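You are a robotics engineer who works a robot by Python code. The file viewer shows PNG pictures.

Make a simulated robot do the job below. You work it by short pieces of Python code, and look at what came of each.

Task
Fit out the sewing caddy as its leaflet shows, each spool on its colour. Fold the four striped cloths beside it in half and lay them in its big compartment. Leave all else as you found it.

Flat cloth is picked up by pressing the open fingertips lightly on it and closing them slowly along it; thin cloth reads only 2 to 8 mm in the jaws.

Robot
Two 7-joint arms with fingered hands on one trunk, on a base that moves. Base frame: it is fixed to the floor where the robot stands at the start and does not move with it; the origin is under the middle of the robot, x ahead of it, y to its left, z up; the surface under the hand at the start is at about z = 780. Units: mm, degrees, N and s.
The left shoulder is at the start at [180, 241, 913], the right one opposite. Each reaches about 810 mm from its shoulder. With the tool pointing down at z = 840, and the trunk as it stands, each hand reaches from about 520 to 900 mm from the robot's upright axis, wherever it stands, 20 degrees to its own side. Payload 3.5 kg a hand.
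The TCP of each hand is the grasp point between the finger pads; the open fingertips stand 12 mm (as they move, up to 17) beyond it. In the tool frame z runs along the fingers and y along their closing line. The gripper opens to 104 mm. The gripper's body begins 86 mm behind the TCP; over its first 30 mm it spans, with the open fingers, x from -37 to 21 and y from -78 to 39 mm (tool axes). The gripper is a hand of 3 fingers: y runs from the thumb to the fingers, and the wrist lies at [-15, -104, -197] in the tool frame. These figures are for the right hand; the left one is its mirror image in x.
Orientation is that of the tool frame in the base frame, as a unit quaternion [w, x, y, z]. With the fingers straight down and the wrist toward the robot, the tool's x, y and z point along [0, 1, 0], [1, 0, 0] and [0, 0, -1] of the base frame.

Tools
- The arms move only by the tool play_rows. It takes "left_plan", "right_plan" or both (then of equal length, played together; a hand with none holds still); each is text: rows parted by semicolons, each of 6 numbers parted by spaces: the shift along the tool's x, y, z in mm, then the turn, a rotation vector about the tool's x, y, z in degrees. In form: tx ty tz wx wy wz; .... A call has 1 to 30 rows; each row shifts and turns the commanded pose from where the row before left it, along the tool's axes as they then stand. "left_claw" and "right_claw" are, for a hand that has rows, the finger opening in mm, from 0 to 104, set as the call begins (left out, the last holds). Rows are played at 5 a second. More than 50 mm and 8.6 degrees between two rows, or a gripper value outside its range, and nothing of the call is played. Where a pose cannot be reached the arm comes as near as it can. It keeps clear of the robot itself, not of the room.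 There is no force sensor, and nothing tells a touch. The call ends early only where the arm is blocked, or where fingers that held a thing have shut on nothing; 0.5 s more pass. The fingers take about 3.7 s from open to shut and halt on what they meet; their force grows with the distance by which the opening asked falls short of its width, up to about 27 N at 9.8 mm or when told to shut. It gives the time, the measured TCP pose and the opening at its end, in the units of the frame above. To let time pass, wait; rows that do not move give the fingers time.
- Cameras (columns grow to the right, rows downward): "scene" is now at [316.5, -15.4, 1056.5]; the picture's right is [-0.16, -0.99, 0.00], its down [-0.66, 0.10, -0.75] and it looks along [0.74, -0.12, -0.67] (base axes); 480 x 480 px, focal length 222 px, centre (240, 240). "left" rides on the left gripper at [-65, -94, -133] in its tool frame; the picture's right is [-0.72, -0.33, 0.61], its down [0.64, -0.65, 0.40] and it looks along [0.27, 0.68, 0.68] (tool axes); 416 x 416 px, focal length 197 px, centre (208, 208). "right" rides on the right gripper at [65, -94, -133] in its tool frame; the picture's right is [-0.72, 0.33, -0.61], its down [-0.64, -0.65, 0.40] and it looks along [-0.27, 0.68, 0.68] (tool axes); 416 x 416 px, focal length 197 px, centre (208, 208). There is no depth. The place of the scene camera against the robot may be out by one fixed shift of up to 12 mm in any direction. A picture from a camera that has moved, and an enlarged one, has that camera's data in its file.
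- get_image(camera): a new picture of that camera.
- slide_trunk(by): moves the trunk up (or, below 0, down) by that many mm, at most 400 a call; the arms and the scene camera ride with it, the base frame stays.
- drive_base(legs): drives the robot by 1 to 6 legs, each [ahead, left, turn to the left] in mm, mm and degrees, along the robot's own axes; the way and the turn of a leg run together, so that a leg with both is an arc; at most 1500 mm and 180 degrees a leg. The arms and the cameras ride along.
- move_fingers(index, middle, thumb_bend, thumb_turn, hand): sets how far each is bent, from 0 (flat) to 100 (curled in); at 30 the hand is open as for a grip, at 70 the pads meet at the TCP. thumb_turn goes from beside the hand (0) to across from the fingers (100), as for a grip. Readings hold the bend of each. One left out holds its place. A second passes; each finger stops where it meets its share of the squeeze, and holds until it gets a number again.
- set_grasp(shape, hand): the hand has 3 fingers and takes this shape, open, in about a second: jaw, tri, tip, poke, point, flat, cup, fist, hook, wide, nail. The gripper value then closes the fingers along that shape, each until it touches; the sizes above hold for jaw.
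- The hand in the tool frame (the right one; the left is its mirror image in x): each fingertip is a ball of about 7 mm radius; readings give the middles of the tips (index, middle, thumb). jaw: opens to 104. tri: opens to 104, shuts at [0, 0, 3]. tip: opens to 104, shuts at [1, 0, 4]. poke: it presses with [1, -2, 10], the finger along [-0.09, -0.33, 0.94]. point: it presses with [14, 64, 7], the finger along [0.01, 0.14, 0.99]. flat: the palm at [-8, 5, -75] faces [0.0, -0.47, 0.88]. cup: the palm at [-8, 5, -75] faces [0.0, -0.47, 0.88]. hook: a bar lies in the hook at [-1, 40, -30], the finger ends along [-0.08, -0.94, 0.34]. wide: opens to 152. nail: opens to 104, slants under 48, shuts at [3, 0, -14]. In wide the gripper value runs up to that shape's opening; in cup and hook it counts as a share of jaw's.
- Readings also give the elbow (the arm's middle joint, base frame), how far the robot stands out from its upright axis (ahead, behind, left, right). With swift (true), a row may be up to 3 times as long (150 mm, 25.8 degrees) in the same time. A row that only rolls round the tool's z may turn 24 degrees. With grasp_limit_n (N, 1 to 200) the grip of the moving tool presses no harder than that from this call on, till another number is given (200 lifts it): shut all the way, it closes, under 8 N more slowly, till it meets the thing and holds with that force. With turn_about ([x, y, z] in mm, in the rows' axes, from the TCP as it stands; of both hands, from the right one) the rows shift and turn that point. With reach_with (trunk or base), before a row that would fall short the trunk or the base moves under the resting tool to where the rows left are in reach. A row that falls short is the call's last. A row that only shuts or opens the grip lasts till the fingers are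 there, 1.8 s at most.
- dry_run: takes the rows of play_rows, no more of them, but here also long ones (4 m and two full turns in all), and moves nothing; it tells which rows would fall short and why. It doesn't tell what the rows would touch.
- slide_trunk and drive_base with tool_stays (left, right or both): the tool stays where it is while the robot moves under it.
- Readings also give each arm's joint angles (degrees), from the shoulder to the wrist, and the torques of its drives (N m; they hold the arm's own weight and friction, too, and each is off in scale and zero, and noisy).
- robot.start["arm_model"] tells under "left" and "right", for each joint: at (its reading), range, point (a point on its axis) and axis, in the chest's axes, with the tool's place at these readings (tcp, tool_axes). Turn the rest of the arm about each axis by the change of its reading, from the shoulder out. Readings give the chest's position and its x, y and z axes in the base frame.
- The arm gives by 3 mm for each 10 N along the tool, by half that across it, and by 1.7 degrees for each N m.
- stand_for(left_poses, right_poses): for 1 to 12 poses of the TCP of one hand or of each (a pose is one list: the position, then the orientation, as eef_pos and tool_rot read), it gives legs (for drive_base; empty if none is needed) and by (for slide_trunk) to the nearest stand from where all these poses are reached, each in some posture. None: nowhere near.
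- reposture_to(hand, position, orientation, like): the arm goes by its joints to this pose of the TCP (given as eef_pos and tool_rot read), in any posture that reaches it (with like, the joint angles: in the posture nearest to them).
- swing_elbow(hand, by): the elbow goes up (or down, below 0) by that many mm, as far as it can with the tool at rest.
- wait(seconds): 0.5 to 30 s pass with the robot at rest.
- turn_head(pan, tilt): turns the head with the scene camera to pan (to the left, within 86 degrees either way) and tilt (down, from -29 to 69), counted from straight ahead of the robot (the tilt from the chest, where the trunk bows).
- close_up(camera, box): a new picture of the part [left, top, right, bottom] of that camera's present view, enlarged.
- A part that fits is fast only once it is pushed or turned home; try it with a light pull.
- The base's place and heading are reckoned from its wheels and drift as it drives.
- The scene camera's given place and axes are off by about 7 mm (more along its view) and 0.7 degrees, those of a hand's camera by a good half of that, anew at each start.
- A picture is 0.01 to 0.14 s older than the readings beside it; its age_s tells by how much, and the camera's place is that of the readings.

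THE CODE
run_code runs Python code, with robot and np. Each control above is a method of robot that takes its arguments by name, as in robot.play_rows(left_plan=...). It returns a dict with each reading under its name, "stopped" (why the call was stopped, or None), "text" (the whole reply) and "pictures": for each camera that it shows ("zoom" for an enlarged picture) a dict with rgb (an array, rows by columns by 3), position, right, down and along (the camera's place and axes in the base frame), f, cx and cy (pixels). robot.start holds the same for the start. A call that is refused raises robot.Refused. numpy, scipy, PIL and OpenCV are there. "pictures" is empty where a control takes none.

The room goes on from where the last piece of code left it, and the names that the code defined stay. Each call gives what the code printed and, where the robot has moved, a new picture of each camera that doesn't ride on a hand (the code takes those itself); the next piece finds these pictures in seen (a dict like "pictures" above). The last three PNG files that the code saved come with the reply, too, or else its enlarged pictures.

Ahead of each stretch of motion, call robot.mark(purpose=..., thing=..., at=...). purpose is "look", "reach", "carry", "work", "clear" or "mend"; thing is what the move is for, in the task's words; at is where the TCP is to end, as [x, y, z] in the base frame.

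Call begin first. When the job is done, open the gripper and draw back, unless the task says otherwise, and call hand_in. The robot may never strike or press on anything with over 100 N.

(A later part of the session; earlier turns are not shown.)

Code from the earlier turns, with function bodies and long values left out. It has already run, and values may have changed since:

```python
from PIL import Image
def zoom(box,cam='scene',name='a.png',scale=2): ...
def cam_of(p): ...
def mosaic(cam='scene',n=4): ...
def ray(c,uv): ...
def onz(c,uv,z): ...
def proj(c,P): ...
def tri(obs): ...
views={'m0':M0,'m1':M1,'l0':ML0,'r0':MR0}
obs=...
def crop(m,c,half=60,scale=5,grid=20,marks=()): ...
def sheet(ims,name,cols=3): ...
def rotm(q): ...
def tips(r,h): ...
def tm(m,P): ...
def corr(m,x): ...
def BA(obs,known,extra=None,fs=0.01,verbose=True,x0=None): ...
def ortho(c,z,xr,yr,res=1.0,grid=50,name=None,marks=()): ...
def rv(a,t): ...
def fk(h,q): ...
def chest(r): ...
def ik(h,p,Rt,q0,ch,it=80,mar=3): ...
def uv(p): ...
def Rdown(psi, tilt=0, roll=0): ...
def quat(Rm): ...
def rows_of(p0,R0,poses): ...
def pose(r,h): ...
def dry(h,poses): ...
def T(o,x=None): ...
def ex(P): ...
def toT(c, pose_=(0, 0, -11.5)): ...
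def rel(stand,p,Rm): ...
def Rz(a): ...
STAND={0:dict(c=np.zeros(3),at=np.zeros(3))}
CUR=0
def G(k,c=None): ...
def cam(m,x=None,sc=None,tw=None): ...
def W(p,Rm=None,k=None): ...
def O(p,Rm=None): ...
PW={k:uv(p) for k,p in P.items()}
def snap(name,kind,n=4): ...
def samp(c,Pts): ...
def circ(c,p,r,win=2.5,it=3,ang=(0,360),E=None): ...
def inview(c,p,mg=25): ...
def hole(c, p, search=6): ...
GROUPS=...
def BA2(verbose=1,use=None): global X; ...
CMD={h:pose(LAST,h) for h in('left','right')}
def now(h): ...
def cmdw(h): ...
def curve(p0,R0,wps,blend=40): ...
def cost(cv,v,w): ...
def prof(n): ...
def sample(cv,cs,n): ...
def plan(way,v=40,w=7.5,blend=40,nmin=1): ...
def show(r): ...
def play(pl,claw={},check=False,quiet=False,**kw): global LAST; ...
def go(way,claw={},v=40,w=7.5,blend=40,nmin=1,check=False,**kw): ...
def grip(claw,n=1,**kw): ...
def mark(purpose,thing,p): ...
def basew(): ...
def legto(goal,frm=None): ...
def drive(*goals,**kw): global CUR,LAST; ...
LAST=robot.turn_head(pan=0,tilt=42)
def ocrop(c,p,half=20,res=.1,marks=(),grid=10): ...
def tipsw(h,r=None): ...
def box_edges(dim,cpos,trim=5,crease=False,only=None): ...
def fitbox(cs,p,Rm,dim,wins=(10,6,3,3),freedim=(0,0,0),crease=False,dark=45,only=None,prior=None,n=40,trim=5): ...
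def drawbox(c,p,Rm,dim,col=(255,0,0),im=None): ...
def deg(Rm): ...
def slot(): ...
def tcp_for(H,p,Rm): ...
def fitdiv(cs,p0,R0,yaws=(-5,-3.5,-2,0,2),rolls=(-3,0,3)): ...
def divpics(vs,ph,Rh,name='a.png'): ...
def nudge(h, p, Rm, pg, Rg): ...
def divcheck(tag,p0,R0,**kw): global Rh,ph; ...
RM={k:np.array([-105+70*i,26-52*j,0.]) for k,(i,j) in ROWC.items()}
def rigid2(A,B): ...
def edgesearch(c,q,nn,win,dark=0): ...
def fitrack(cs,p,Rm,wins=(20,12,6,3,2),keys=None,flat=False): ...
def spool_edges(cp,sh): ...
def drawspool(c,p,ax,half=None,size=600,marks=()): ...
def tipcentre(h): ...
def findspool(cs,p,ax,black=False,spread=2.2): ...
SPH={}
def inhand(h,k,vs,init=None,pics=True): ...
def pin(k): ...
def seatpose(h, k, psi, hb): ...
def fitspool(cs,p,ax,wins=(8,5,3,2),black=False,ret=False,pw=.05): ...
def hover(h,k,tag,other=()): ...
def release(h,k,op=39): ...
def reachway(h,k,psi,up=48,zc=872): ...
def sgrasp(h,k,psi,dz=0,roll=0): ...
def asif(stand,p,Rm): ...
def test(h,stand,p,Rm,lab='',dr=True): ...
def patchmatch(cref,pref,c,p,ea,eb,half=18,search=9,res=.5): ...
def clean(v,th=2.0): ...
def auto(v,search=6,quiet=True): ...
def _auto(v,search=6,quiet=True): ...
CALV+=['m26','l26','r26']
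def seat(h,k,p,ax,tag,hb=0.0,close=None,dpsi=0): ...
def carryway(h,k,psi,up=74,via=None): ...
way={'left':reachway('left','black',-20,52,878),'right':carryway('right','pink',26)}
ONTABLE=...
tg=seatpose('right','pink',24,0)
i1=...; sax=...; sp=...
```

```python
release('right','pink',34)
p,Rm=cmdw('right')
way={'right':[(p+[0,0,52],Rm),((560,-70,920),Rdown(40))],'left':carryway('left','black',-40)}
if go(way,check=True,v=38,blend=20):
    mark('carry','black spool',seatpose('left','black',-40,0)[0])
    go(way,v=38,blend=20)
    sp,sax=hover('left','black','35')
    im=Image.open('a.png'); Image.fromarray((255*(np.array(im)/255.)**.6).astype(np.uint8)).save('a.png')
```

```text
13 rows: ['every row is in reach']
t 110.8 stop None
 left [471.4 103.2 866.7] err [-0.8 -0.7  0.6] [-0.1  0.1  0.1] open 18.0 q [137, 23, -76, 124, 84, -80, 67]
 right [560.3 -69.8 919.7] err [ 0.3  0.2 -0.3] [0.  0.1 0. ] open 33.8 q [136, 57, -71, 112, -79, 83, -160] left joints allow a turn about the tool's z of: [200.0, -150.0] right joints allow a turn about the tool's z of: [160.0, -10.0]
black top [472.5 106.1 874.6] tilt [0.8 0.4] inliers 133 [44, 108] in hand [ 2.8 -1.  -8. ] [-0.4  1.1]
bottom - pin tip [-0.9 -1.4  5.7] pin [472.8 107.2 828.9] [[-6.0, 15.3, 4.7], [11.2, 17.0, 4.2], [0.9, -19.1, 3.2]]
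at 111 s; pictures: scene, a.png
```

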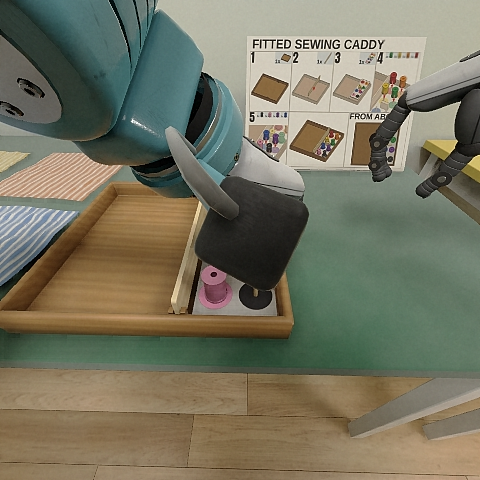

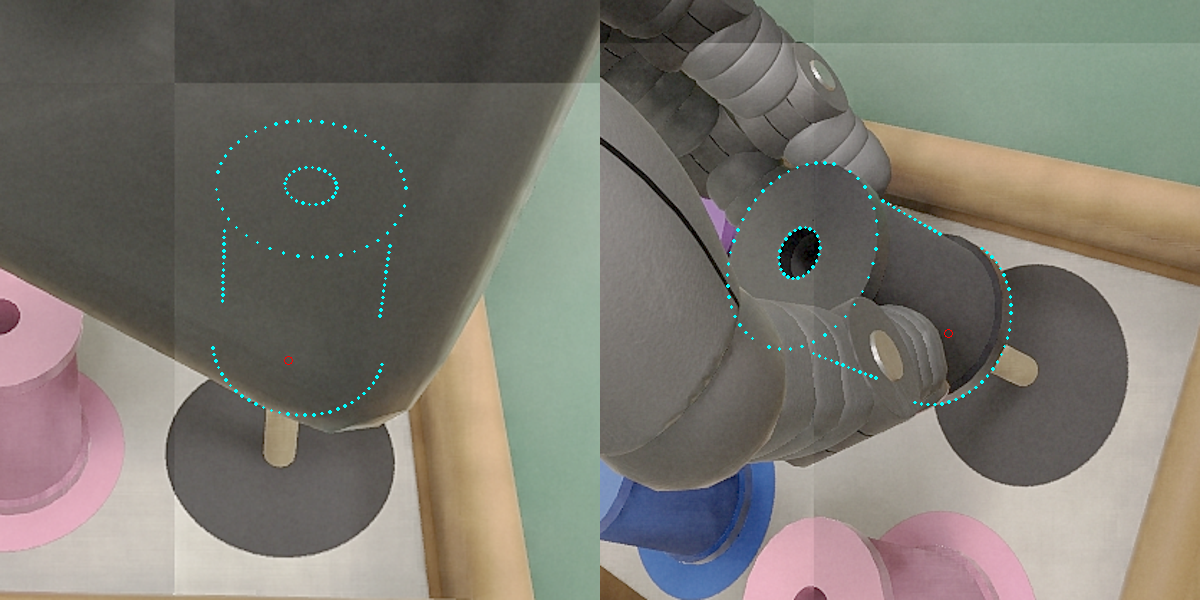

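```python
snap('r35','right'); auto('r35',3); BA2(0,use=CALV+['m35','l35','r35'])
print(proj(cam(views['r35']),sp))
vs=('l35','r35') if inview(cam(views['r35']),sp,60) else ('l35',)
sp,sax,ims=inhand('left','black',vs,SPH['left']); print(sp-40*sax-pin('black'))
sheet([Image.fromarray((255*(np.array(i)/255.)**.6).astype(np.uint8)) for i in ims],'a.png')
```

```text
[135.7 393.2]
black top [472.2 106.1 874.8] tilt [0.7 0.5] inliers 199 [106, 101] in hand [ 2.5 -1.2 -8.2] [-0.4  1. ]
[-1.1 -1.4  6. ]
at 111 s; pictures: a.png
```

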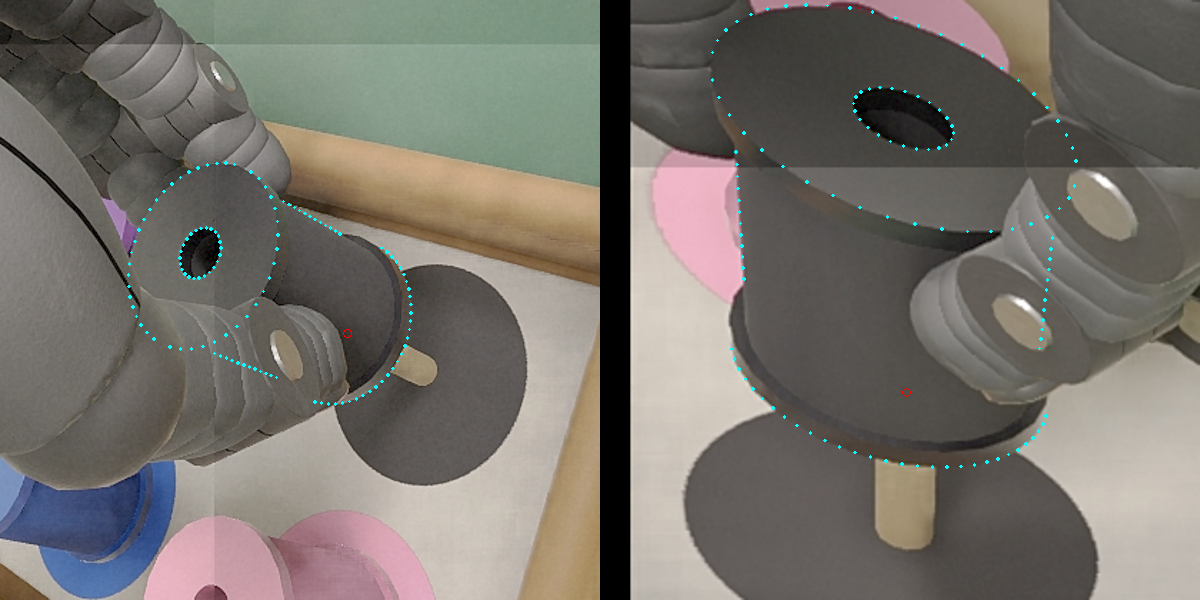

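```python
if go({'left':[seatpose('left','black',-40,0)]},check=True):
    sp,sax=seat('left','black',sp,sax,'36')
    snap('r36','right'); auto('r36',3); BA2(0,use=CALV+['m36','l36','r36'])
    vs=('l36','r36') if inview(cam(views['r36']),sp,30) else ('l36',)
    sp,sax,ims=inhand('left','black',vs,SPH['left']); print(sp-40*sax-PW['e_black'])
    sheet([Image.fromarray((255*(np.array(i)/255.)**.6).astype(np.uint8)) for i in ims],'b.png')
```

```text
1 rows: ['every row is in reach']
t 112.8 stop None
 left [472.5 104.7 830.8] err [-0.2 -0.1 -0.1] [-0.2  0.3 -0.1] open 18.0 q [134, 23, -80, 128, 77, -78, 70]
 right [560.3 -69.4 919.7] err [ 0.2  0.5 -0.3] [0.  0.1 0. ] open 33.8 q [135, 57, -71, 112, -79, 82, -160] left joints allow a turn about the tool's z of: [210.0, -140.0]
black top [473.3 107.4 838.6] tilt [-0.1 -0. ] inliers 161 [87, 101] in hand [ 2.6 -1.1 -7.8] [-0.7  0.8]
seat error [ 0.5  0.2 -0.8]
black top [472.9 107.4 838.9] tilt [-0.1 -0.1] inliers 190 [101, 113] in hand [ 2.2 -1.4 -8.2] [-0.7  0.9]
[ 0.1  0.3 -0.4]
at 113 s; pictures: scene, b.png
```

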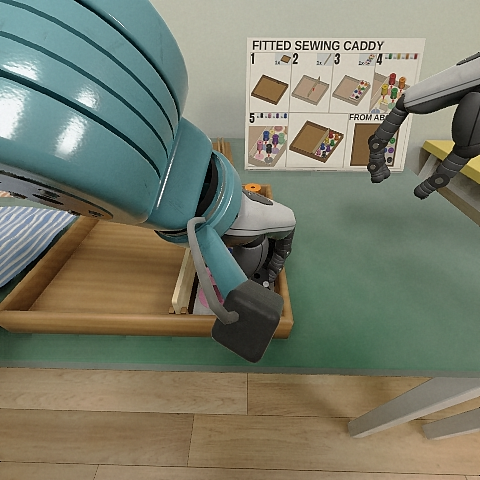

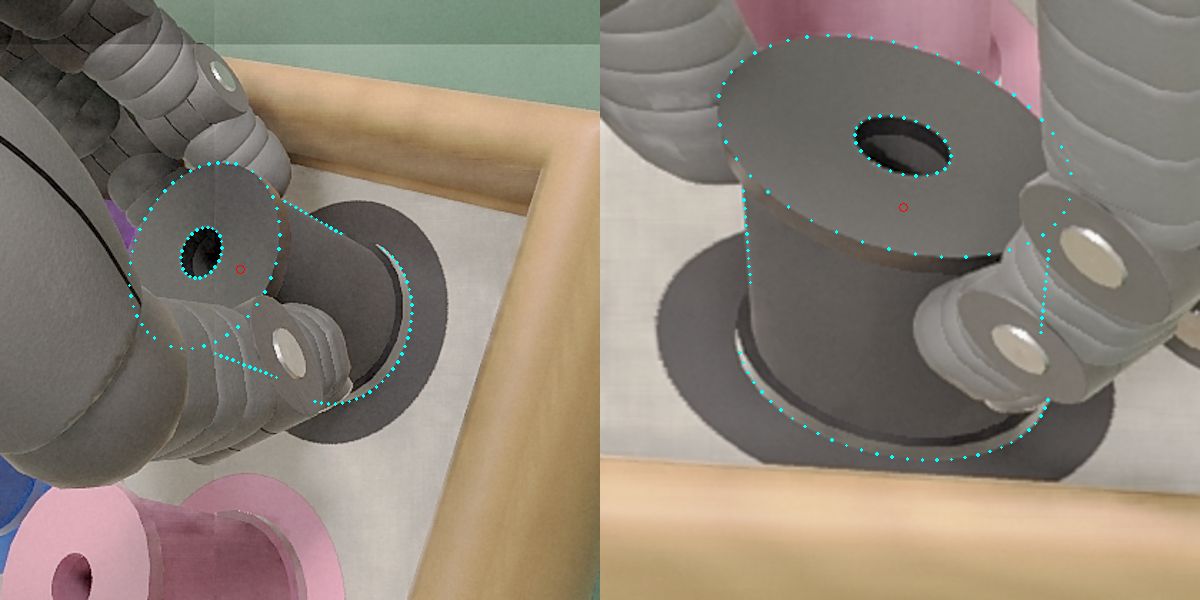

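```python
def pair(c,yaw,z,half=98,toe=12,roll=0):
    # both hands on a fold line through c; yaw = heading of the closing direction
    Q=Rz(yaw); Rr0=Q@rv([0,1,0],np.radians(roll))@Q.T; out={}
    for h,s in(('left',1),('right',-1)):
        out[h]=(np.array([c[0],c[1],z])+Q@np.array([0,s*half,0]),Rr0@Rdown(yaw-s*toe))
    return out
QN={'left':np.array([128,40,-80,95,80,-72,35.]),'right':np.array([128,40,-82,95,-103,74,-130.])}
def testpair(st,pp,lab='',dr=True):
    s=lab+' '
    pl={}
    for h in('left','right'):
        p2,R2=asif(st,*pp[h]); q,e,pts=ik(h,p2,R2,QN[h],chest(LAST),it=150)
        x,y,hd=LAST['robot x, y, heading']; el=Rz(st[2])@Rz(-hd)@(pts[3]-[x,y,0])+[st[0],st[1],0]
        s+=f"\n   {h} rel {np.round(rel(st,*pp[h])[0])} e {e:.0f} q {np.round(q).astype(int).tolist()} elbow {np.round(el)}"
        mid=asif((0,0,0),np.array([640,200*(1 if h=='left' else -1),930.]),Rdown(0))
        pl[h+'_plan']=rows_of(*pose(LAST,h),[mid,(p2+[0,0,60],R2),(p2,R2)])
    if dr: s+='\n   '+' | '.join(l[:170] for l in robot.dry_run(**pl)['text'].split('\n') if 'fingertips' not in l)
    print(s)
testpair((30,590,0),pair((556,590),0,793),'blue')
testpair((105,590,0),pair((845,586),0,793),'orange')
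testpair((0,680,0),pair((555,889),0,793),'pink')
testpair((105,680,0),pair((848,889),0,793),'yellow')
for st in((100,620,-35),(100,700,-45),(60,560,-30),(40,520,-25),(100,760,-55)):
    testpair(st,pair((578,375),-90,930),f'place hi {st}')
    testpair(st,pair((578,250),-90,810,roll=20),f'place lo {st}')
print(pair((578,250),-90,810,roll=20)['left'][1][:,2])
```

```text
blue 
   left rel [526.  98. 793.] e 0 q [129, 40, -85, 134, 69, -88, 83] elbow [ 452. 1003.  969.]
   right rel [526. -98. 793.] e 0 q [130, 41, -85, 134, -110, 87, -98] elbow [449. 176. 970.]
   every row is in reach
orange 
   left rel [740.  94. 793.] e 0 q [124, 24, -87, 80, 69, -71, 47] elbow [567. 932. 952.]
   right rel [ 740. -102.  793.] e 0 q [125, 27, -87, 81, -110, 70, -134] elbow [564. 242. 952.]
   every row is in reach
pink 
   left rel [555. 307. 793.] e 0 q [124, 79, -81, 128, 78, -73, 39] elbow [ 261. 1214.  928.]
   right rel [555. 111. 793.] e 0 q [131, -1, -88, 98, -113, 88, -92] elbow [472. 475. 985.]
   every row is in reach
yellow 
   left rel [743. 307. 793.] e 0 q [122, 50, -83, 80, 79, -66, 19] elbow [ 498. 1135.  934.]
   right rel [743. 111. 793.] e 0 q [126, -14, -88, 40, -110, 69, -134] elbow [566. 545. 957.]
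   every row is in reach
place hi (100, 620, -35) 
   left rel [612. 130. 930.] e 0 q [131, 38, -70, 87, 109, -83, -11] elbow [679. 713. 986.]
   right rel [452.  17. 930.] e 0 q [165, -1, -89, 98, -67, 112, -43] elbow [ 296.  236. 1136.]
   right hand would fall short: row 2 (row 2: joint 1, 6 at its end (1 is at the shoulder); short by 13.0 mm and 2.0 degrees; the last pose is in reach with the trunk moved 
place lo (100, 620, -35) 
   left rel [684.  27. 810.] e 0 q [126, 2, -81, 43, 101, -89, -23] elbow [620. 533. 967.]
   right rel [524. -85. 810.] e 0 q [132, 29, -83, 116, -88, 105, -50] elbow [259.  69. 987.]
   every row is in reach
place hi (100, 700, -45) 
   left rel [637. 177. 930.] e 0 q [132, 42, -71, 85, 106, -83, -9] elbow [691. 714. 984.]
   right rel [499.  39. 930.] e 0 q [157, -2, -87, 92, -80, 112, -58] elbow [ 249.  273. 1108.]
   every row is in reach
place lo (100, 700, -45) 
   left rel [725.  89. 810.] e 0 q [127, 2, -82, 27, 99, -90, -29] elbow [595. 522. 969.]
   right rel [587. -49. 810.] e 0 q [130, 21, -85, 99, -94, 101, -70] elbow [200. 146. 983.]
   left hand would fall short: row 2 (row 2: the arm is stretched; short by 7.0 mm and 3.0 degrees; another posture of the arm reaches the last pose; with reach_with the rob
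place hi (60, 560, -30) 
   left rel [626. 148. 930.] e 0 q [130, 37, -69, 80, 112, -86, -22] elbow [630. 699. 983.]
   right rel [456.  50. 930.] e 0 q [167, -9, -92, 88, -64, 112, -43] elbow [ 299.  234. 1136.]
   right hand would fall short: row 2 (row 2: joint 1, 6 at its end (1 is at the shoulder); short by 28.0 mm and 4.0 degrees; the last pose is in reach with the trunk moved 
place lo (60, 560, -30) 
   left rel [688.  40. 810.] e 0 q [126, 2, -81, 39, 102, -90, -31] elbow [584. 517. 966.]
   right rel [519. -58. 810.] e 0 q [132, 23, -83, 114, -87, 107, -42] elbow [290.  45. 990.]
   every row is in reach
place hi (40, 520, -25) 
   left rel [638. 137. 930.] e 0 q [130, 33, -69, 74, 113, -88, -28] elbow [598. 686. 985.]
   right rel [460.  55. 930.] e 4 q [167, -11, -94, 84, -62, 112, -40] elbow [ 308.  225. 1135.]
   right hand would fall short: row 2, 3 (row 2: joint 1, 6 at its end (1 is at the shoulder); short by 36.0 mm and 6.0 degrees; the last pose is in reach with the trunk mov
place lo (40, 520, -25) 
   left rel [691.  24. 810.] e 0 q [127, -4, -81, 29, 102, -92, -40] elbow [548. 495. 969.]
   right rel [513. -59. 810.] e 0 q [132, 23, -82, 114, -85, 108, -35] elbow [317.  29. 990.]
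   left hand would fall short: row 2 (row 2: the arm is stretched; short by 7.0 mm and 2.0 degrees; another posture of the arm reaches the last pose; with reach_with the rob
place hi (100, 760, -55) 
   left rel [646. 251. 930.] e 0 q [133, 50, -72, 84, 104, -85, -8] elbow [694. 711. 980.]
   right rel [533.  90. 930.] e 0 q [150, -10, -81, 79, -94, 112, -73] elbow [ 213.  323. 1074.]
   every row is in reach
place lo (100, 760, -55) 
   left rel [748. 179. 810.] e 0 q [127, 7, -82, 19, 98, -90, -32] elbow [579. 515. 971.]
   right rel [636.  19. 810.] e 0 q [130, 7, -86, 76, -97, 96, -88] elbow [171. 231. 982.]
   left hand would fall short: row 2, 3 (row 2: the arm is stretched; short by 9.0 mm and 3.0 degrees; another posture of the arm reaches the last pose; with reach_with the 
[-0.   0.3 -0.9]
at 113 s; pictures: scene
```

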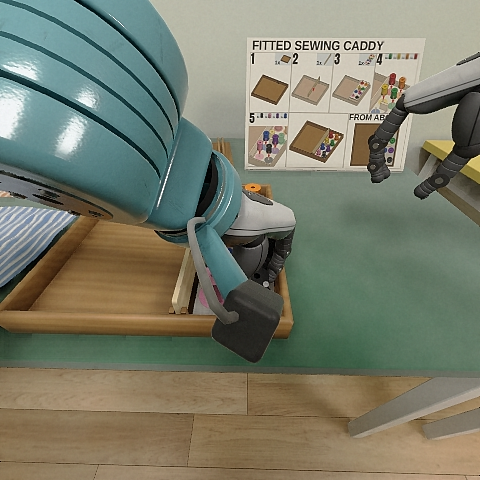

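```python
release('left','black',33)
p,Rm=cmdw('left'); b=basew()
pp=pair((b[0]+560,b[1]),b[2],895)
way={'left':[(p+[0,0,52],Rm),pp['left']],'right':[pp['right']]}
if go(way,check=True,v=30,blend=20):
    mark('reach','blue striped cloth',(556,590,793))
    go(way,{'left':52,'right':52},v=30,blend=20)
    LAST=robot.slide_trunk(by=120,tool_stays='both'); show(LAST); print(LAST['chest position'],LAST['chest axes'],LAST['stands out'],LAST['head pan, tilt'],LAST['trunk travel left (down, up)'])
    for h in CMD: CMD[h]=pose(LAST,h)
    snap('m37','scene'); print(views['m37']['position'],views['m37']['along'].tolist())
    Image.fromarray(views['m37']['rgb']).resize((1200,1200),Image.LANCZOS).save('a.png')
```

```text
8 rows: ['every row is in reach']
t 116.6 stop None
 left [562.1 222.3 895.5] err [-0.3  0.2  0.5] [ 0.2 -0.   0.1] open 49.0 q [140, 36, -79, 117, 83, -90, 69]
 right [562.2  26.  894.5] err [-0.3 -0.1 -0.5] [0. 0. 0.] open 50.2 q [140, 38, -79, 118, -97, 90, -111] left joints allow a turn about the tool's z of: [160.0, -140.0] right joints allow a turn about the tool's z of: [140.0, -50.0]
t 118.9 stop None
 left [561.9 221.6 894.7] err [-0.4 -0.5 -0.3] [0. 0. 0.] open 49.0 q [120, 37, -94, 115, 66, -75, 71]
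 right [562.   26.2 894.4] err [-0.4  0.1 -0.6] [0.  0.  0.1] open 50.2 q [120, 38, -94, 116, -114, 75, -110]
[130.2, 100.4, 1041.6] [[0.9365, -0.1901, -0.2947], [0.1989, 0.98, 0.0], [0.2889, -0.0586, 0.9556]] [630.0, 240.0, 460.0, 460.0] [0.0, 42.0] [-135.0, 619.0]
[ 266.5   72.8 1184. ] [0.7291, -0.1478, -0.6682]
at 119 s; pictures: scene, a.png
```

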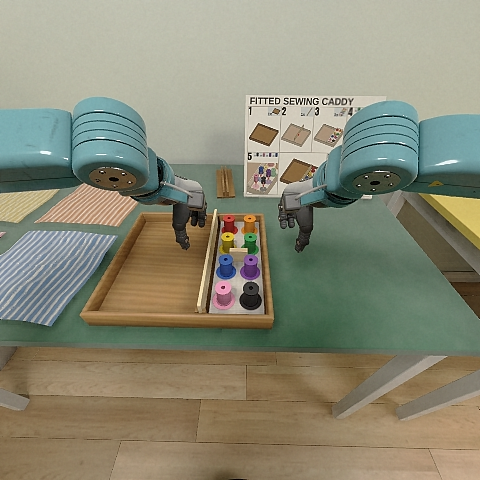

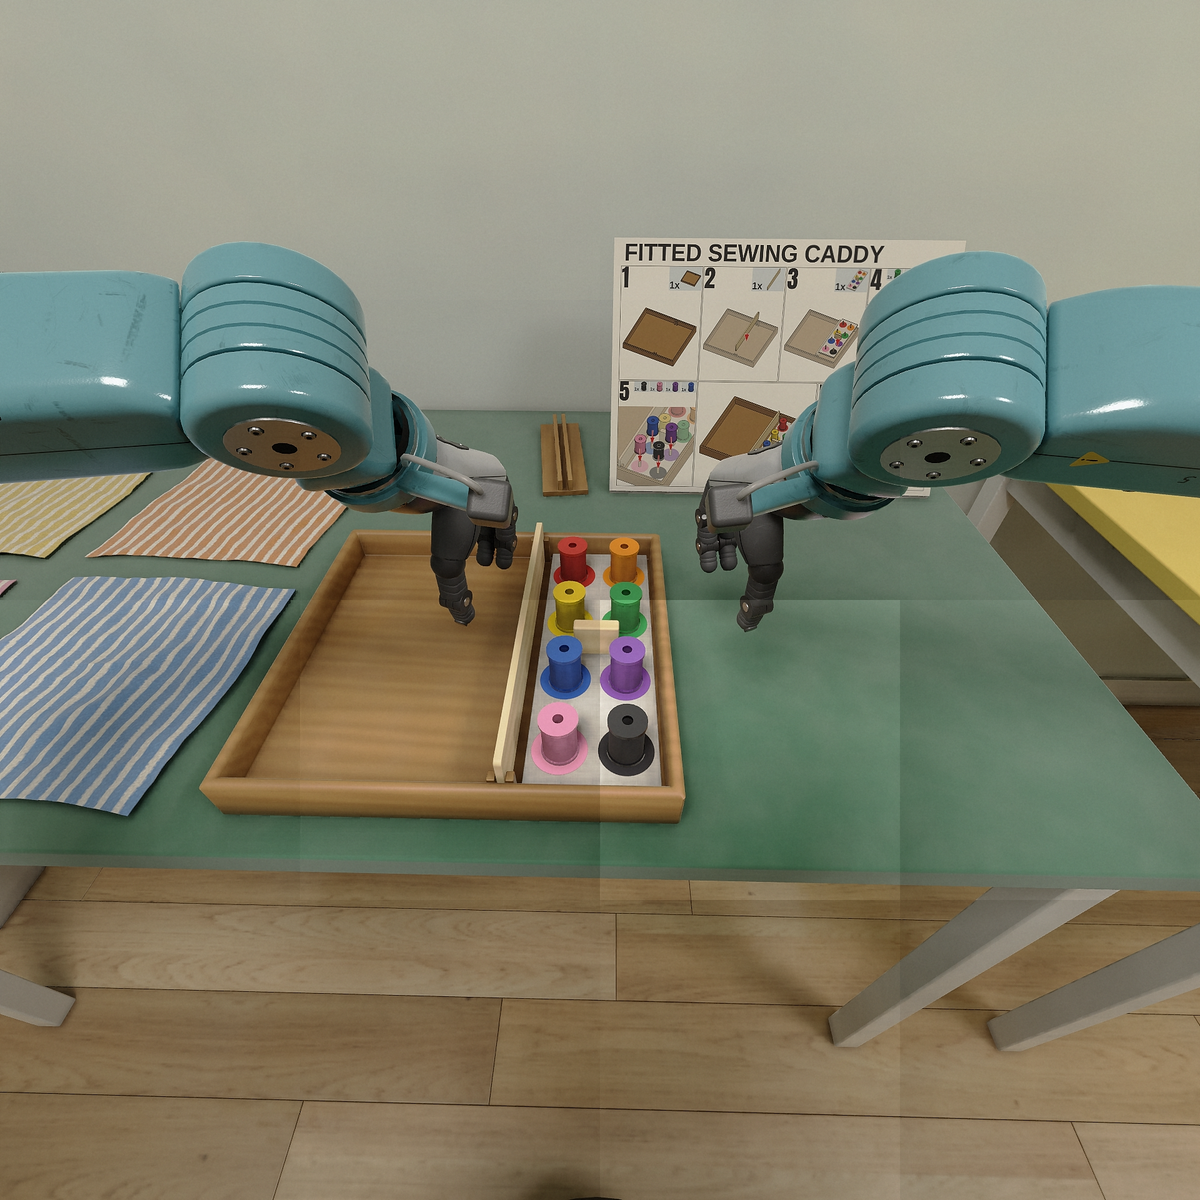

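```python
snap('l37','left'); snap('r37','right')
for k in RM:
    PW['s_'+k]=PW['e_'+k]+[0,0,40]; obs['s_'+k]={}
ONTABLE={'s_'+k for k in RM}; DOTS=[]
for v in('m37','l37','r37'): auto(v,4,False)
CALV+=['m37','l37','r37']; BA2(1,use=CALV); print(views['m37']['tw'])
for k in RM: print(k,list(obs['s_'+k]),PW['s_'+k]-PW['e_'+k])
GROUPS.append((tuple('s_'+k for k in RM),.3))
QN={'left':np.array(LAST['left_joint angles']),'right':np.array(LAST['right_joint angles'])}
testpair((40,590,0),pair((556,590),0,793),'blue')
testpair((108,590,0),pair((845,586),0,793),'orange')
testpair((40,690,0),pair((555,889),0,793),'pink')
testpair((108,730,0),pair((848,889),0,793),'yellow')
testpair((108,700,12),pair((848,889),0,793),'yellow')
for st in((108,620,-35),(108,560,-35),(108,660,-45),(80,520,-25)):
    testpair(st,pair((578,400),-90,935),f'place hi {st}')
    testpair(st,pair((578,250),-90,810,roll=15),f'place lo {st}')
```

```text
m37 L0 [-0. -0. -0.]; L1 [-0.  0. -0.]; L2 [-0.  0. -0.]; L3 [-0. -0. -0.]; L4 [-0.  0. -0.]; L5 [-0.  0. -0.]; L6 [-0.   0.1 -0. ]; L7 [0.  0.  0.1]; L8 [-0.  0. -0.]; L14 [-0.  0. -0.]; s_blue [-0.4 -0.4  0. ]; s_green [-0.1 -0.1  0. ]; s_orange [-0.4  0.6  0. ]; s_red [0.1 0.8 0. ]; s_yellow [-0.2 -0.3  0. ]; s_pink [ 0.2 -0.4  0. ]; s_purple [-0.2 -0.2  0. ]; s_black [0.2 0.4 0. ]
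l37 L0 [-0.1  0.2 -0.2]; L3 [-0.1  0.2 -0.2]; L5 [-0.1  0.1 -0.1]; L7 [-0.1  0.1 -0.2]; L8 [-0.1  0.2 -0.2]; L9 [-0.1  0.2 -0.2]; L14 [-0.1  0.1 -0.2]; s_blue [-0.6 -0.4  0. ]; s_green [-0.4  0.1  0. ]; s_orange [-0.8  0.8  0. ]; s_red [-0.5  0.9  0. ]; s_yellow [-0.6 -0.3  0. ]; s_pink [ 0.2 -0.5  0. ]; s_purple [-0.3 -0.1  0. ]
drop l37 s_red 2.9
drop l37 s_orange 2.1
r37 L0 [ 0.1 -0.3  0.1]; L1 [ 0.1 -0.3  0.1]; L3 [ 0.1 -0.3  0.1]; L4 [ 0.1 -0.2  0.2]; L5 [ 0.  -0.2  0.1]; L7 [ 0.1 -0.4  0.2]; L8 [ 0.2 -0.3  0.3]; s_blue [ 0.2 -0.7  0. ]; s_green [ 0.5 -0.3  0. ]; s_orange [0.1 0.3 0. ]; s_red [0.5 0.4 0. ]; s_yellow [ 0.3 -0.6  0. ]; s_purple [ 0.5 -0.4  0. ]
drop r37 s_red 2.5
drop r37 s_orange 2.0
rms 0.19 X [-1.77  8.83  4.1  -0.72 -0.24 -0.48 -0.4  -0.02 -9.63 -0.08 -0.21 -0.11  1.8  -1.55  5.59 -0.06  0.01  0.09 -8.8  -2.4   4.08]
{1: [1.94, 0.43, 0.12], 2: [0.16, 0.74, 0.06], 3: [1.43, -0.29, 0.12], 4: [-1.03, 1.8, 0.13]}
ribFL [719.8 202.2 820.6] sd [0.6 0.4 0.4]
ribNL [437.8 204.6 820.5] sd [0.4 0.3 0.5]
pink [491.2 -10.7 821.2] sd [0.4 0.3 0.3]
red [967.9 397.3 821.1] sd [0.8 0.6 0.4]
m0 54 [-0.35  0.09 -0.58 -0.03 -0.03 -0.02] {'known52': [4.0, -5.5], 'known53': [3.9, -7.1]}
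m1 20 [-0.15  0.11  0.02 -0.01 -0.   -0.01] {'known17': [-2.6, 1.0], 'known19': [1.6, 2.7]}
l0 26 [ 0.31 -0.19  0.03  0.05  0.03 -0.02] {'known24': [0.4, 4.2]}
l2 19 [ 0.04  0.26 -0.09 -0.03 -0.02 -0.01] {'known17': [4.1, 0.7], 'known18': [1.8, 2.1]}
[ 0.  0.  0. -0. -0. -0.]
pink ['m37', 'l37'] [ 0.5 -0.5 39.6]
black ['m37'] [ 0.1 -0.  39.9]
blue ['m37', 'l37', 'r37'] [-0.1 -0.5 39.6]
purple ['m37', 'l37', 'r37'] [ 0.2 -0.4 39.6]
yellow ['m37', 'l37', 'r37'] [ 0.2 -0.4 39.6]
green ['m37', 'l37', 'r37'] [ 0.3 -0.2 39.6]
red ['m37'] [ 0.1  0.  39.9]
orange ['m37'] [ 0.1  0.  39.9]
blue 
   left rel [516.  98. 793.] e 0 q [110, 38, -102, 126, 48, -74, 85] elbow [ 417.  997. 1040.]
   right rel [516. -98. 793.] e 0 q [109, 39, -102, 126, -132, 74, -96] elbow [ 415.  183. 1039.]
   every row is in reach
orange 
   left rel [737.  94. 793.] e 0 q [106, 17, -97, 61, 69, -53, 42] elbow [ 528.  892. 1024.]
   right rel [ 737. -102.  793.] e 0 q [105, 19, -97, 63, -112, 53, -139] elbow [ 526.  281. 1024.]
   every row is in reach
pink 
   left rel [515. 297. 793.] e 0 q [110, 76, -103, 127, 57, -55, 50] elbow [ 261. 1219. 1034.]
   right rel [515. 101. 793.] e 0 q [109, 0, -100, 98, -128, 80, -87] elbow [ 466.  479. 1039.]
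   every row is in reach
yellow 
   left rel [740. 257. 793.] e 0 q [106, 36, -97, 64, 79, -47, 22] elbow [ 491. 1127. 1025.]
   right rel [740.  61. 793.] e 0 q [103, -17, -93, 19, -109, 53, -148] elbow [ 510.  610. 1012.]
   every row is in reach
yellow 
   left rel [783. 127. 793.] e 0 q [102, 8, -89, 28, 90, -49, -4] elbow [ 470. 1038. 1011.]
   right rel [743. -65. 793.] e 0 q [106, 10, -97, 56, -117, 59, -124] elbow [ 578.  535. 1023.]
   every row is in reach
place hi (108, 620, -35) 
   left rel [591. 146. 935.] e 0 q [115, 43, -84, 90, 109, -67, -21] elbow [ 648.  765. 1073.]
   right rel [431.  33. 935.] e 0 q [133, -5, -92, 102, -85, 112, -34] elbow [ 325.  248. 1166.]
   every row is in reach
place lo (108, 620, -35) 
   left rel [678.  23. 810.] e 0 q [106, -8, -87, 17, 104, -75, -43] elbow [ 549.  522. 1030.]
   right rel [517. -90. 810.] e 0 q [110, 27, -95, 111, -108, 97, -52] elbow [ 241.  102. 1047.]
   every row is in reach
place hi (108, 560, -35) 
   left rel [557. 195. 935.] e 0 q [116, 54, -85, 99, 111, -68, -23] elbow [ 640.  762. 1071.]
   right rel [396.  82. 935.] e 0 q [136, -16, -91, 95, -81, 112, -31] elbow [ 339.  242. 1170.]
   every row is in reach
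place lo (108, 560, -35) 
   left rel [643.  72. 810.] e 0 q [106, 15, -91, 57, 102, -70, -26] elbow [ 622.  560. 1032.]
   right rel [483. -41. 810.] e 0 q [109, 18, -94, 112, -107, 101, -43] elbow [ 277.   70. 1045.]
   every row is in reach
place hi (108, 660, -45) 
   left rel [585. 218. 935.] e 0 q [117, 54, -86, 95, 107, -66, -17] elbow [ 666.  768. 1072.]
   right rel [447.  79. 935.] e 0 q [129, -11, -89, 94, -95, 112, -47] elbow [ 278.  274. 1145.]
   every row is in reach
place lo (108, 660, -45) 
   left rel [692. 112. 810.] e 0 q [106, 10, -89, 37, 103, -72, -31] elbow [ 599.  551. 1030.]
   right rel [553. -27. 810.] e 0 q [110, 15, -95, 96, -109, 92, -65] elbow [ 201.  156. 1047.]
   every row is in reach
place hi (80, 520, -25) 
   left rel [591. 143. 935.] e 0 q [114, 40, -82, 84, 114, -71, -34] elbow [ 590.  743. 1069.]
   right rel [413.  60. 935.] e 0 q [137, -13, -94, 93, -77, 112, -26] elbow [ 360.  235. 1175.]
   every row is in reach
place lo (80, 520, -25) 
   left rel [654.   7. 810.] e 0 q [106, -4, -88, 31, 105, -76, -44] elbow [ 545.  519. 1029.]
   right rel [477. -76. 810.] e 0 q [109, 23, -94, 116, -105, 104, -34] elbow [ 315.   47. 1043.]
   every row is in reach
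at 119 s; pictures: scene, 1778_zoom.png, 1779_zoom.png, 1780_zoom.png
```

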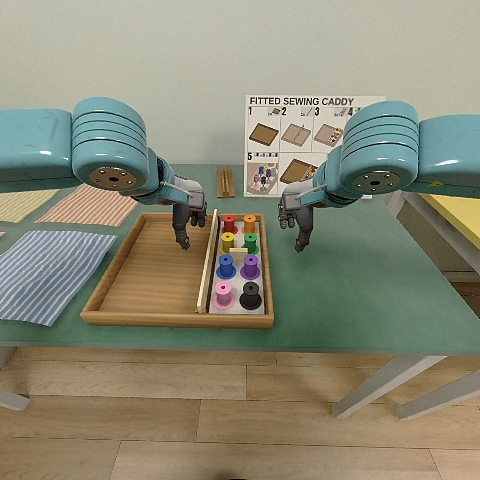

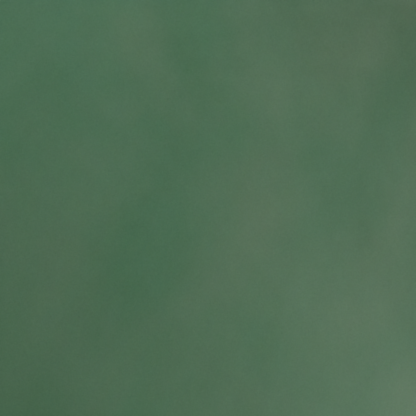

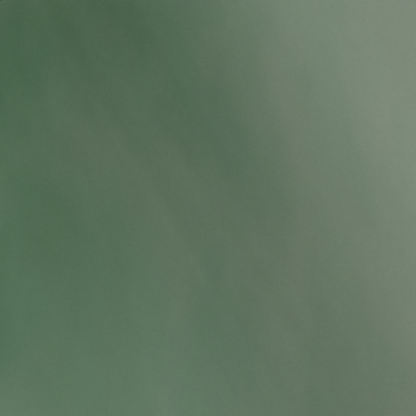

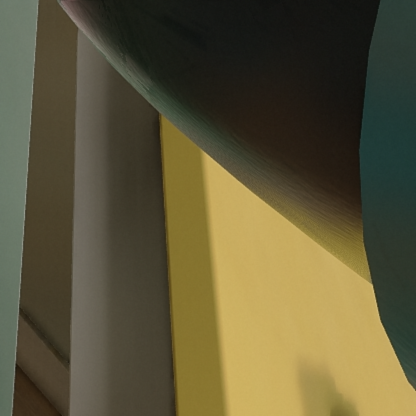

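```python
for k in('s_red','s_orange','s_black'):
    c=cam(views['m37']); PW[k]=onz(c,obs[k]['m37'],PW['s_blue'][2])
drive((8,590,0))
def loc(tag,search=10,cams=('scene','left','right')):
    vs=[]
    for k in cams:
        v={'scene':'m','left':'l','right':'r'}[k]+tag; snap(v,k); auto(v,search); vs.append(v)
    CALV.extend(v for v in vs if sum(v in o for o in obs.values())>=3); BA2(0,use=CALV); print('base',basew(),STAND[CUR]['c'],{v:sum(v in o for o in obs.values()) for v in vs})
loc('38')
sheet([ortho(cam(views[v]),784,(390,730),(420,760),.55,grid=20) for v in('m38','l38','r38')],'a.png')
```

```text
t 121.8 stop None
 left [566.3 670.8 894.9] err [0. 0. 0.] [0. 0. 0.] open 49.0 q [120, 37, -94, 115, 66, -75, 71]
 right [567.2 475.  894.5] err [0. 0. 0.] [0. 0. 0.] open 50.2 q [120, 38, -94, 116, -114, 75, -110]
base [  5.9 573.6   0.5] [225.5, 537.5, 1041.2] [630.0, 240.0, 460.0, 460.0]
base [  5.1 583.5   0.6] [-2.9 11.8  0.2] {'m38': 7, 'l38': 0, 'r38': 1}
at 122 s; pictures: scene, a.png
```

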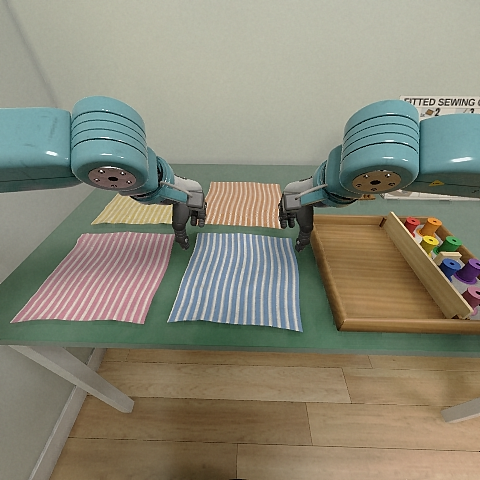

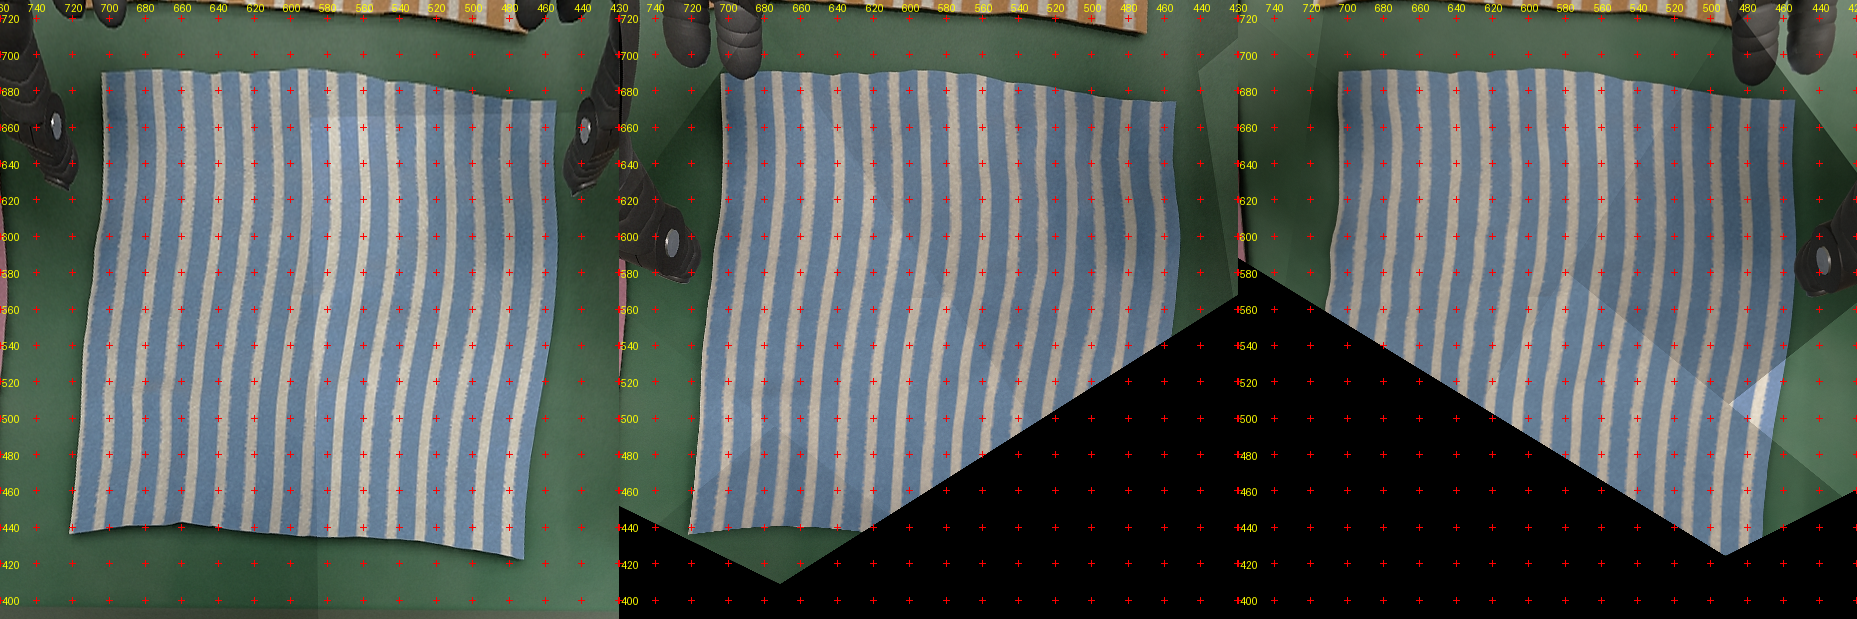

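```python
def touchdown(c,yaw,z=792.5,half=98,pre=None):
    hi=pair(c,yaw,812,half); pl=plan({h:(pre[h] if pre else [])+[(hi[h][0]+[0,0,22],hi[h][1]),hi[h]] for h in hi},v=30,blend=18)
    for zz in(804,798.5,794.5,z):
        pp=pair(c,yaw,zz,half)
        for h in pl: pl[h].append(pp[h])
    if play(pl,check=True): play(pl)
    for h in pl: print(h,np.round(tipsw(h),1).tolist(),LAST[h+'_joint torques'])
for h in('left','right'): print(LAST[h+'_joint torques'])
CB,YB=np.array([558.3,584]),-4
mark('reach','blue striped cloth',pair(CB,YB,792.5)['left'][0])
touchdown(CB,YB)
def quick(names=('left','right'),size=800,name='a.png',n=2):
    ims=[]
    for k in names:
        m=mosaic(k,n); ims.append(Image.fromarray(m['rgb']).resize((size,size),Image.LANCZOS))
    sheet(ims,name)
quick()
```

```text
[12.03, -0.94, 5.89, -2.04, -0.46, 0.15, -0.18]
[11.11, -0.38, 6.81, -1.07, -0.51, -0.23, 0.02]
8 rows: ['every row is in reach']
t 123.8 stop None
 left [565.3 682.1 792.7] err [0.2 0.4 0.2] [-0.3 -0.1 -0.1] open 49.0 q [108, 38, -100, 116, 51, -66, 72]
 right [551.5 487.2 793.3] err [0.1 1.  0.8] [ 0.  -0.2  0.2] open 50.5 q [108, 37, -101, 120, -132, 74, -96] left joints allow a turn about the tool's z of: [200.0, -130.0] right joints allow a turn about the tool's z of: [300.0, -50.0]
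left [[595.5, 667.9, 788.0], [599.8, 683.2, 788.3], [533.3, 691.7, 789.8]] [11.26, -0.61, 5.76, -0.82, -0.39, 0.21, -0.18]
right [[583.0, 497.8, 789.8], [586.5, 481.8, 789.5], [517.6, 482.4, 790.6]] [10.4, -0.89, 5.93, -0.11, -0.23, 0.02, 0.02]
at 124 s; pictures: scene, a.png
```

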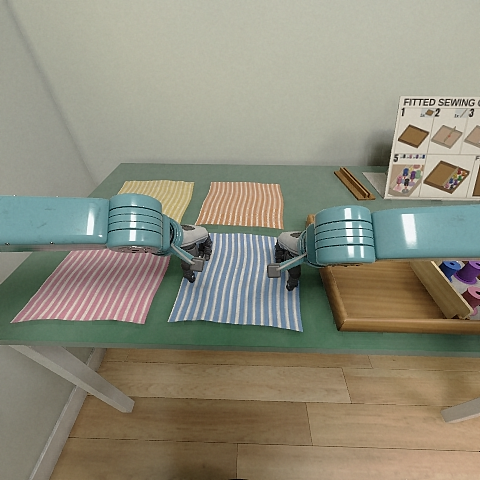

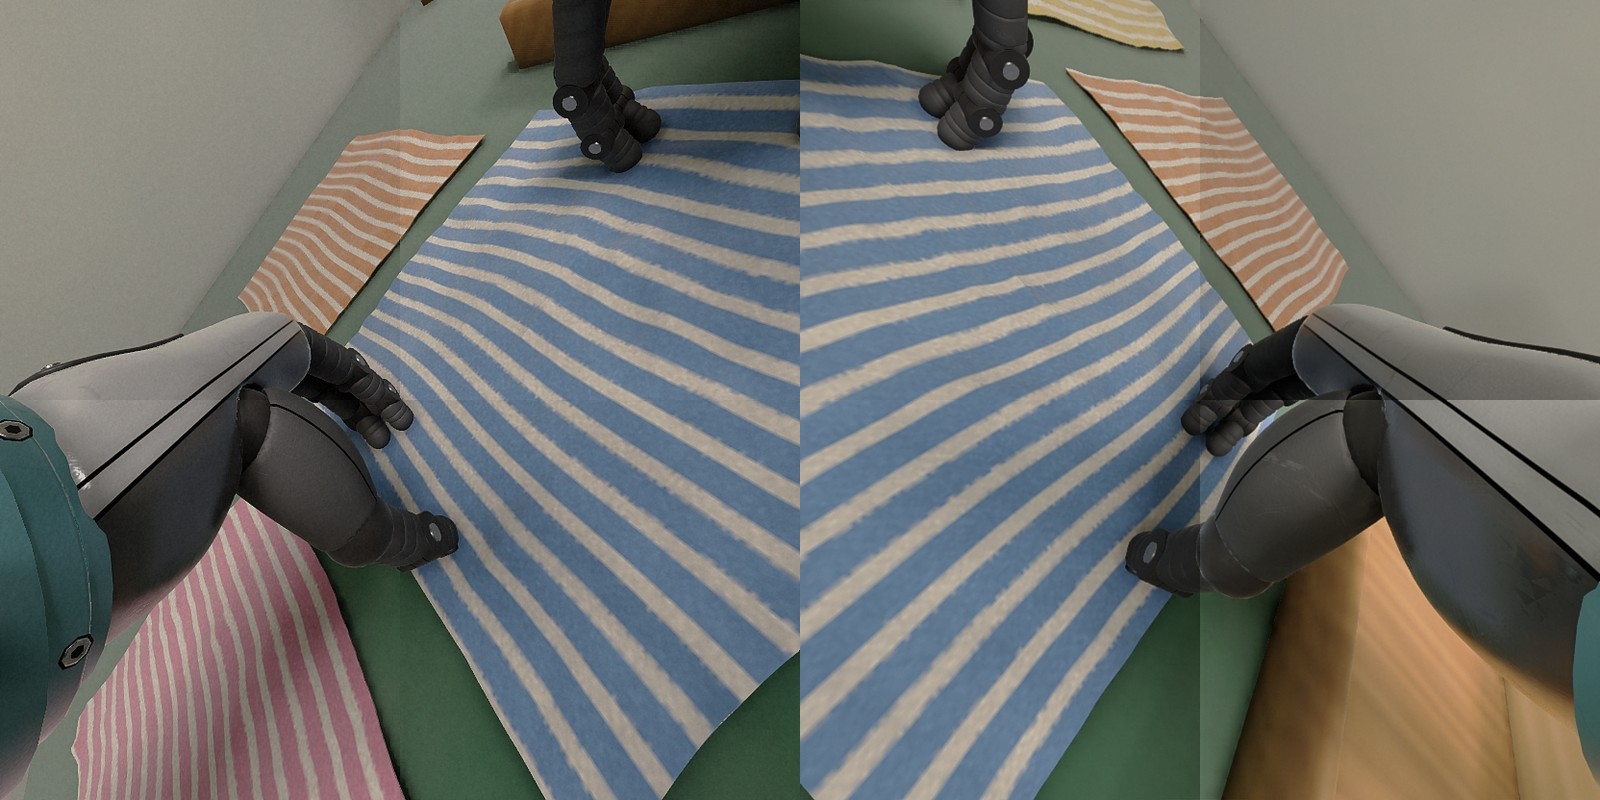

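```python
print(pair(CB,0,790,roll=-1.2)['left'][1][:,1])
mark('work','blue striped cloth',pair(CB,YB,790.3)['left'][0])
pp=pair(CB,YB,790.3,roll=-1.2)
play({h:[pp[h]] for h in pp})
for h in pp: print(h,np.round(tipsw(h),1).tolist(),LAST[h+'_joint torques'])
grip({'left':0,'right':0},3,grasp_limit_n=16)
for h in pp: print(h,np.round(tipsw(h),1).tolist(),LAST[h+'_fingertips'],LAST[h+'_joint torques'])
quick()
```

```text
[ 1.  -0.2  0. ]
t 124.6 stop None
 left [564.8 681.8 792.2] err [-0.4  0.1  1.9] [-0.1  0.2 -0.1] open 52.4 q [108, 38, -100, 116, 49, -66, 73]
 right [551.5 487.8 792.9] err [0.1 1.6 2.6] [0.2 0.3 0.2] open 52.4 q [108, 37, -101, 120, -133, 74, -95] left joints allow a turn about the tool's z of: [200.0, -120.0] right joints allow a turn about the tool's z of: [300.0, -50.0]
left [[595.2, 667.1, 788.8], [599.0, 684.1, 790.4], [532.1, 692.0, 787.7]] [10.42, -1.06, 4.51, -0.4, -0.02, 0.14, -0.17]
right [[583.0, 498.4, 789.8], [586.8, 482.7, 790.1], [516.2, 483.9, 790.1]] [8.93, -0.93, 4.86, -0.41, -0.27, 0.03, -0.01]
t 128.8 stop stopped in row 3 (right hand): the held thing left the tool; the commanded pose is now the measured one
 left [564.2 682.2 792.2] err [-1.   0.5  1.9] [-0.2  0.2 -0.1] open 0.0 q [108, 38, -100, 117, 49, -66, 73]
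 right [550.6 487.4 792.3] err [-0.9  1.2  2. ] [0.  0.1 0.1] open 0.0 q [108, 37, -101, 121, -133, 74, -95] left joints allow a turn about the tool's z of: [200.0, -120.0] right joints allow a turn about the tool's z of: [300.0, -50.0] stopped in row 3 (right hand): the held thing left the tool; the commanded pose is now the measured one
t: 128.8
left_eef_pos: [689.3, 542.3, 792.2]
left_tool_rot: [0.008, 0.856, 0.517, 0.005]
left_opening: 0.0
left_shape: jaw
left_bend: [71.0, 72.0, 70.0, 100.0]
left_fingertips: [[-10.0, -2.3, 3.0], [7.6, -2.0, 2.6], [-1.0, -3.9, 2.9]]
left_joint angles: [107.8, 38.0, -100.3, 116.7, 49.3, -66.1, 73.3]
left_joint torques: [11.32, -0.25, 5.83, -0.82, -0.53, 0.29, -0.13]
left_elbow: [573.0, 881.0, 1033.0]
right_eef_pos: [636.6, 354.3, 792.3]
right_tool_rot: [0.008, 0.729, 0.685, 0.005]
right_opening: 0.0
right_shape: jaw
right_bend: [72.0, 74.0, 62.0, 100.0]
right_fingertips: [[3.4, -5.0, 1.7], [-9.5, -6.5, 1.4], [-0.9, -14.3, 0.4]]
right_joint angles: [108.2, 36.9, -100.9, 120.7, -133.1, 74.5, -95.1]
right_joint torques: [10.86, -0.35, 6.34, 0.08, -0.65, 0.02, 0.04]
right_elbow: [420.0, 93.0, 1034.0]
left joints allow a turn about the tool's z of: [200.0, -120.0]
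right joints allow a turn about the tool's z of: [300.0, -50.0]
trunk travel left (down, up): [-136.0, 619.0]
robot x, y, heading: [122.0, 559.1, -11.1]
stands out: [600.0, 240.0, 470.0, 460.0]
chest position: [225.5, 538.2, 1041.3]
chest axes: [[0.9369, -0.1867, -0.2954], [0.1954, 0.9807, 0.0], [0.2897, -0.0577, 0.9554]]
head pan, tilt: [0.0, 42.0]
stopped in row 3 (right hand): the held thing left the tool; the commanded pose is now the measured one
Traceback (most recent call last):
  File "code71", line 7, in <module>
    grip({'left':0,'right':0},3,grasp_limit_n=16)
    ~~~~^^^^^^^^^^^^^^^^^^^^^^^^^^^^^^^^^^^^^^^^^
  File "code18", line 132, in grip
    def grip(claw,n=1,**kw): return play({h:[cmdw(h)]*n for h in claw},claw,**kw)
                                    ~~~~^^^^^^^^^^^^^^^^^^^^^^^^^^^^^^^^^^^^^^^^^
  File "code18", line 125, in play
    raise RuntimeError('stopped')
RuntimeError: stopped
at 129 s; pictures: scene
```

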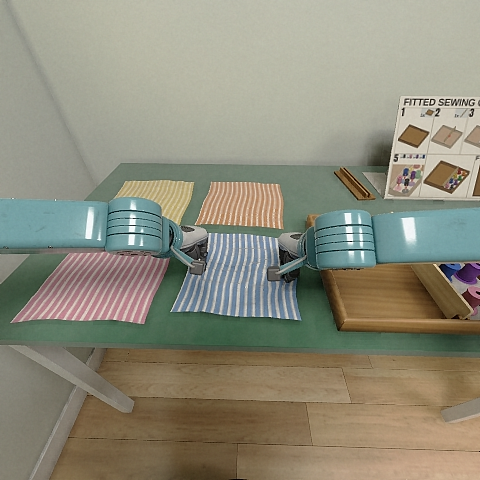

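```python
snap('m39','scene'); snap('l39','left'); snap('r39','right')
ims=[]
for v,h in(('l39','left'),('r39','right'),('r39','left'),('l39','right')):
    c=cam(views[v]); ims.append(crop(views[v],proj(c,now(h)[0]),225,2,0))
sheet(ims,'a.png',2)
ortho(cam(views['m39']),784,(390,730),(420,760),.4,grid=20,name='b.png');
```

```text
at 129 s; pictures: a.png, b.png
```

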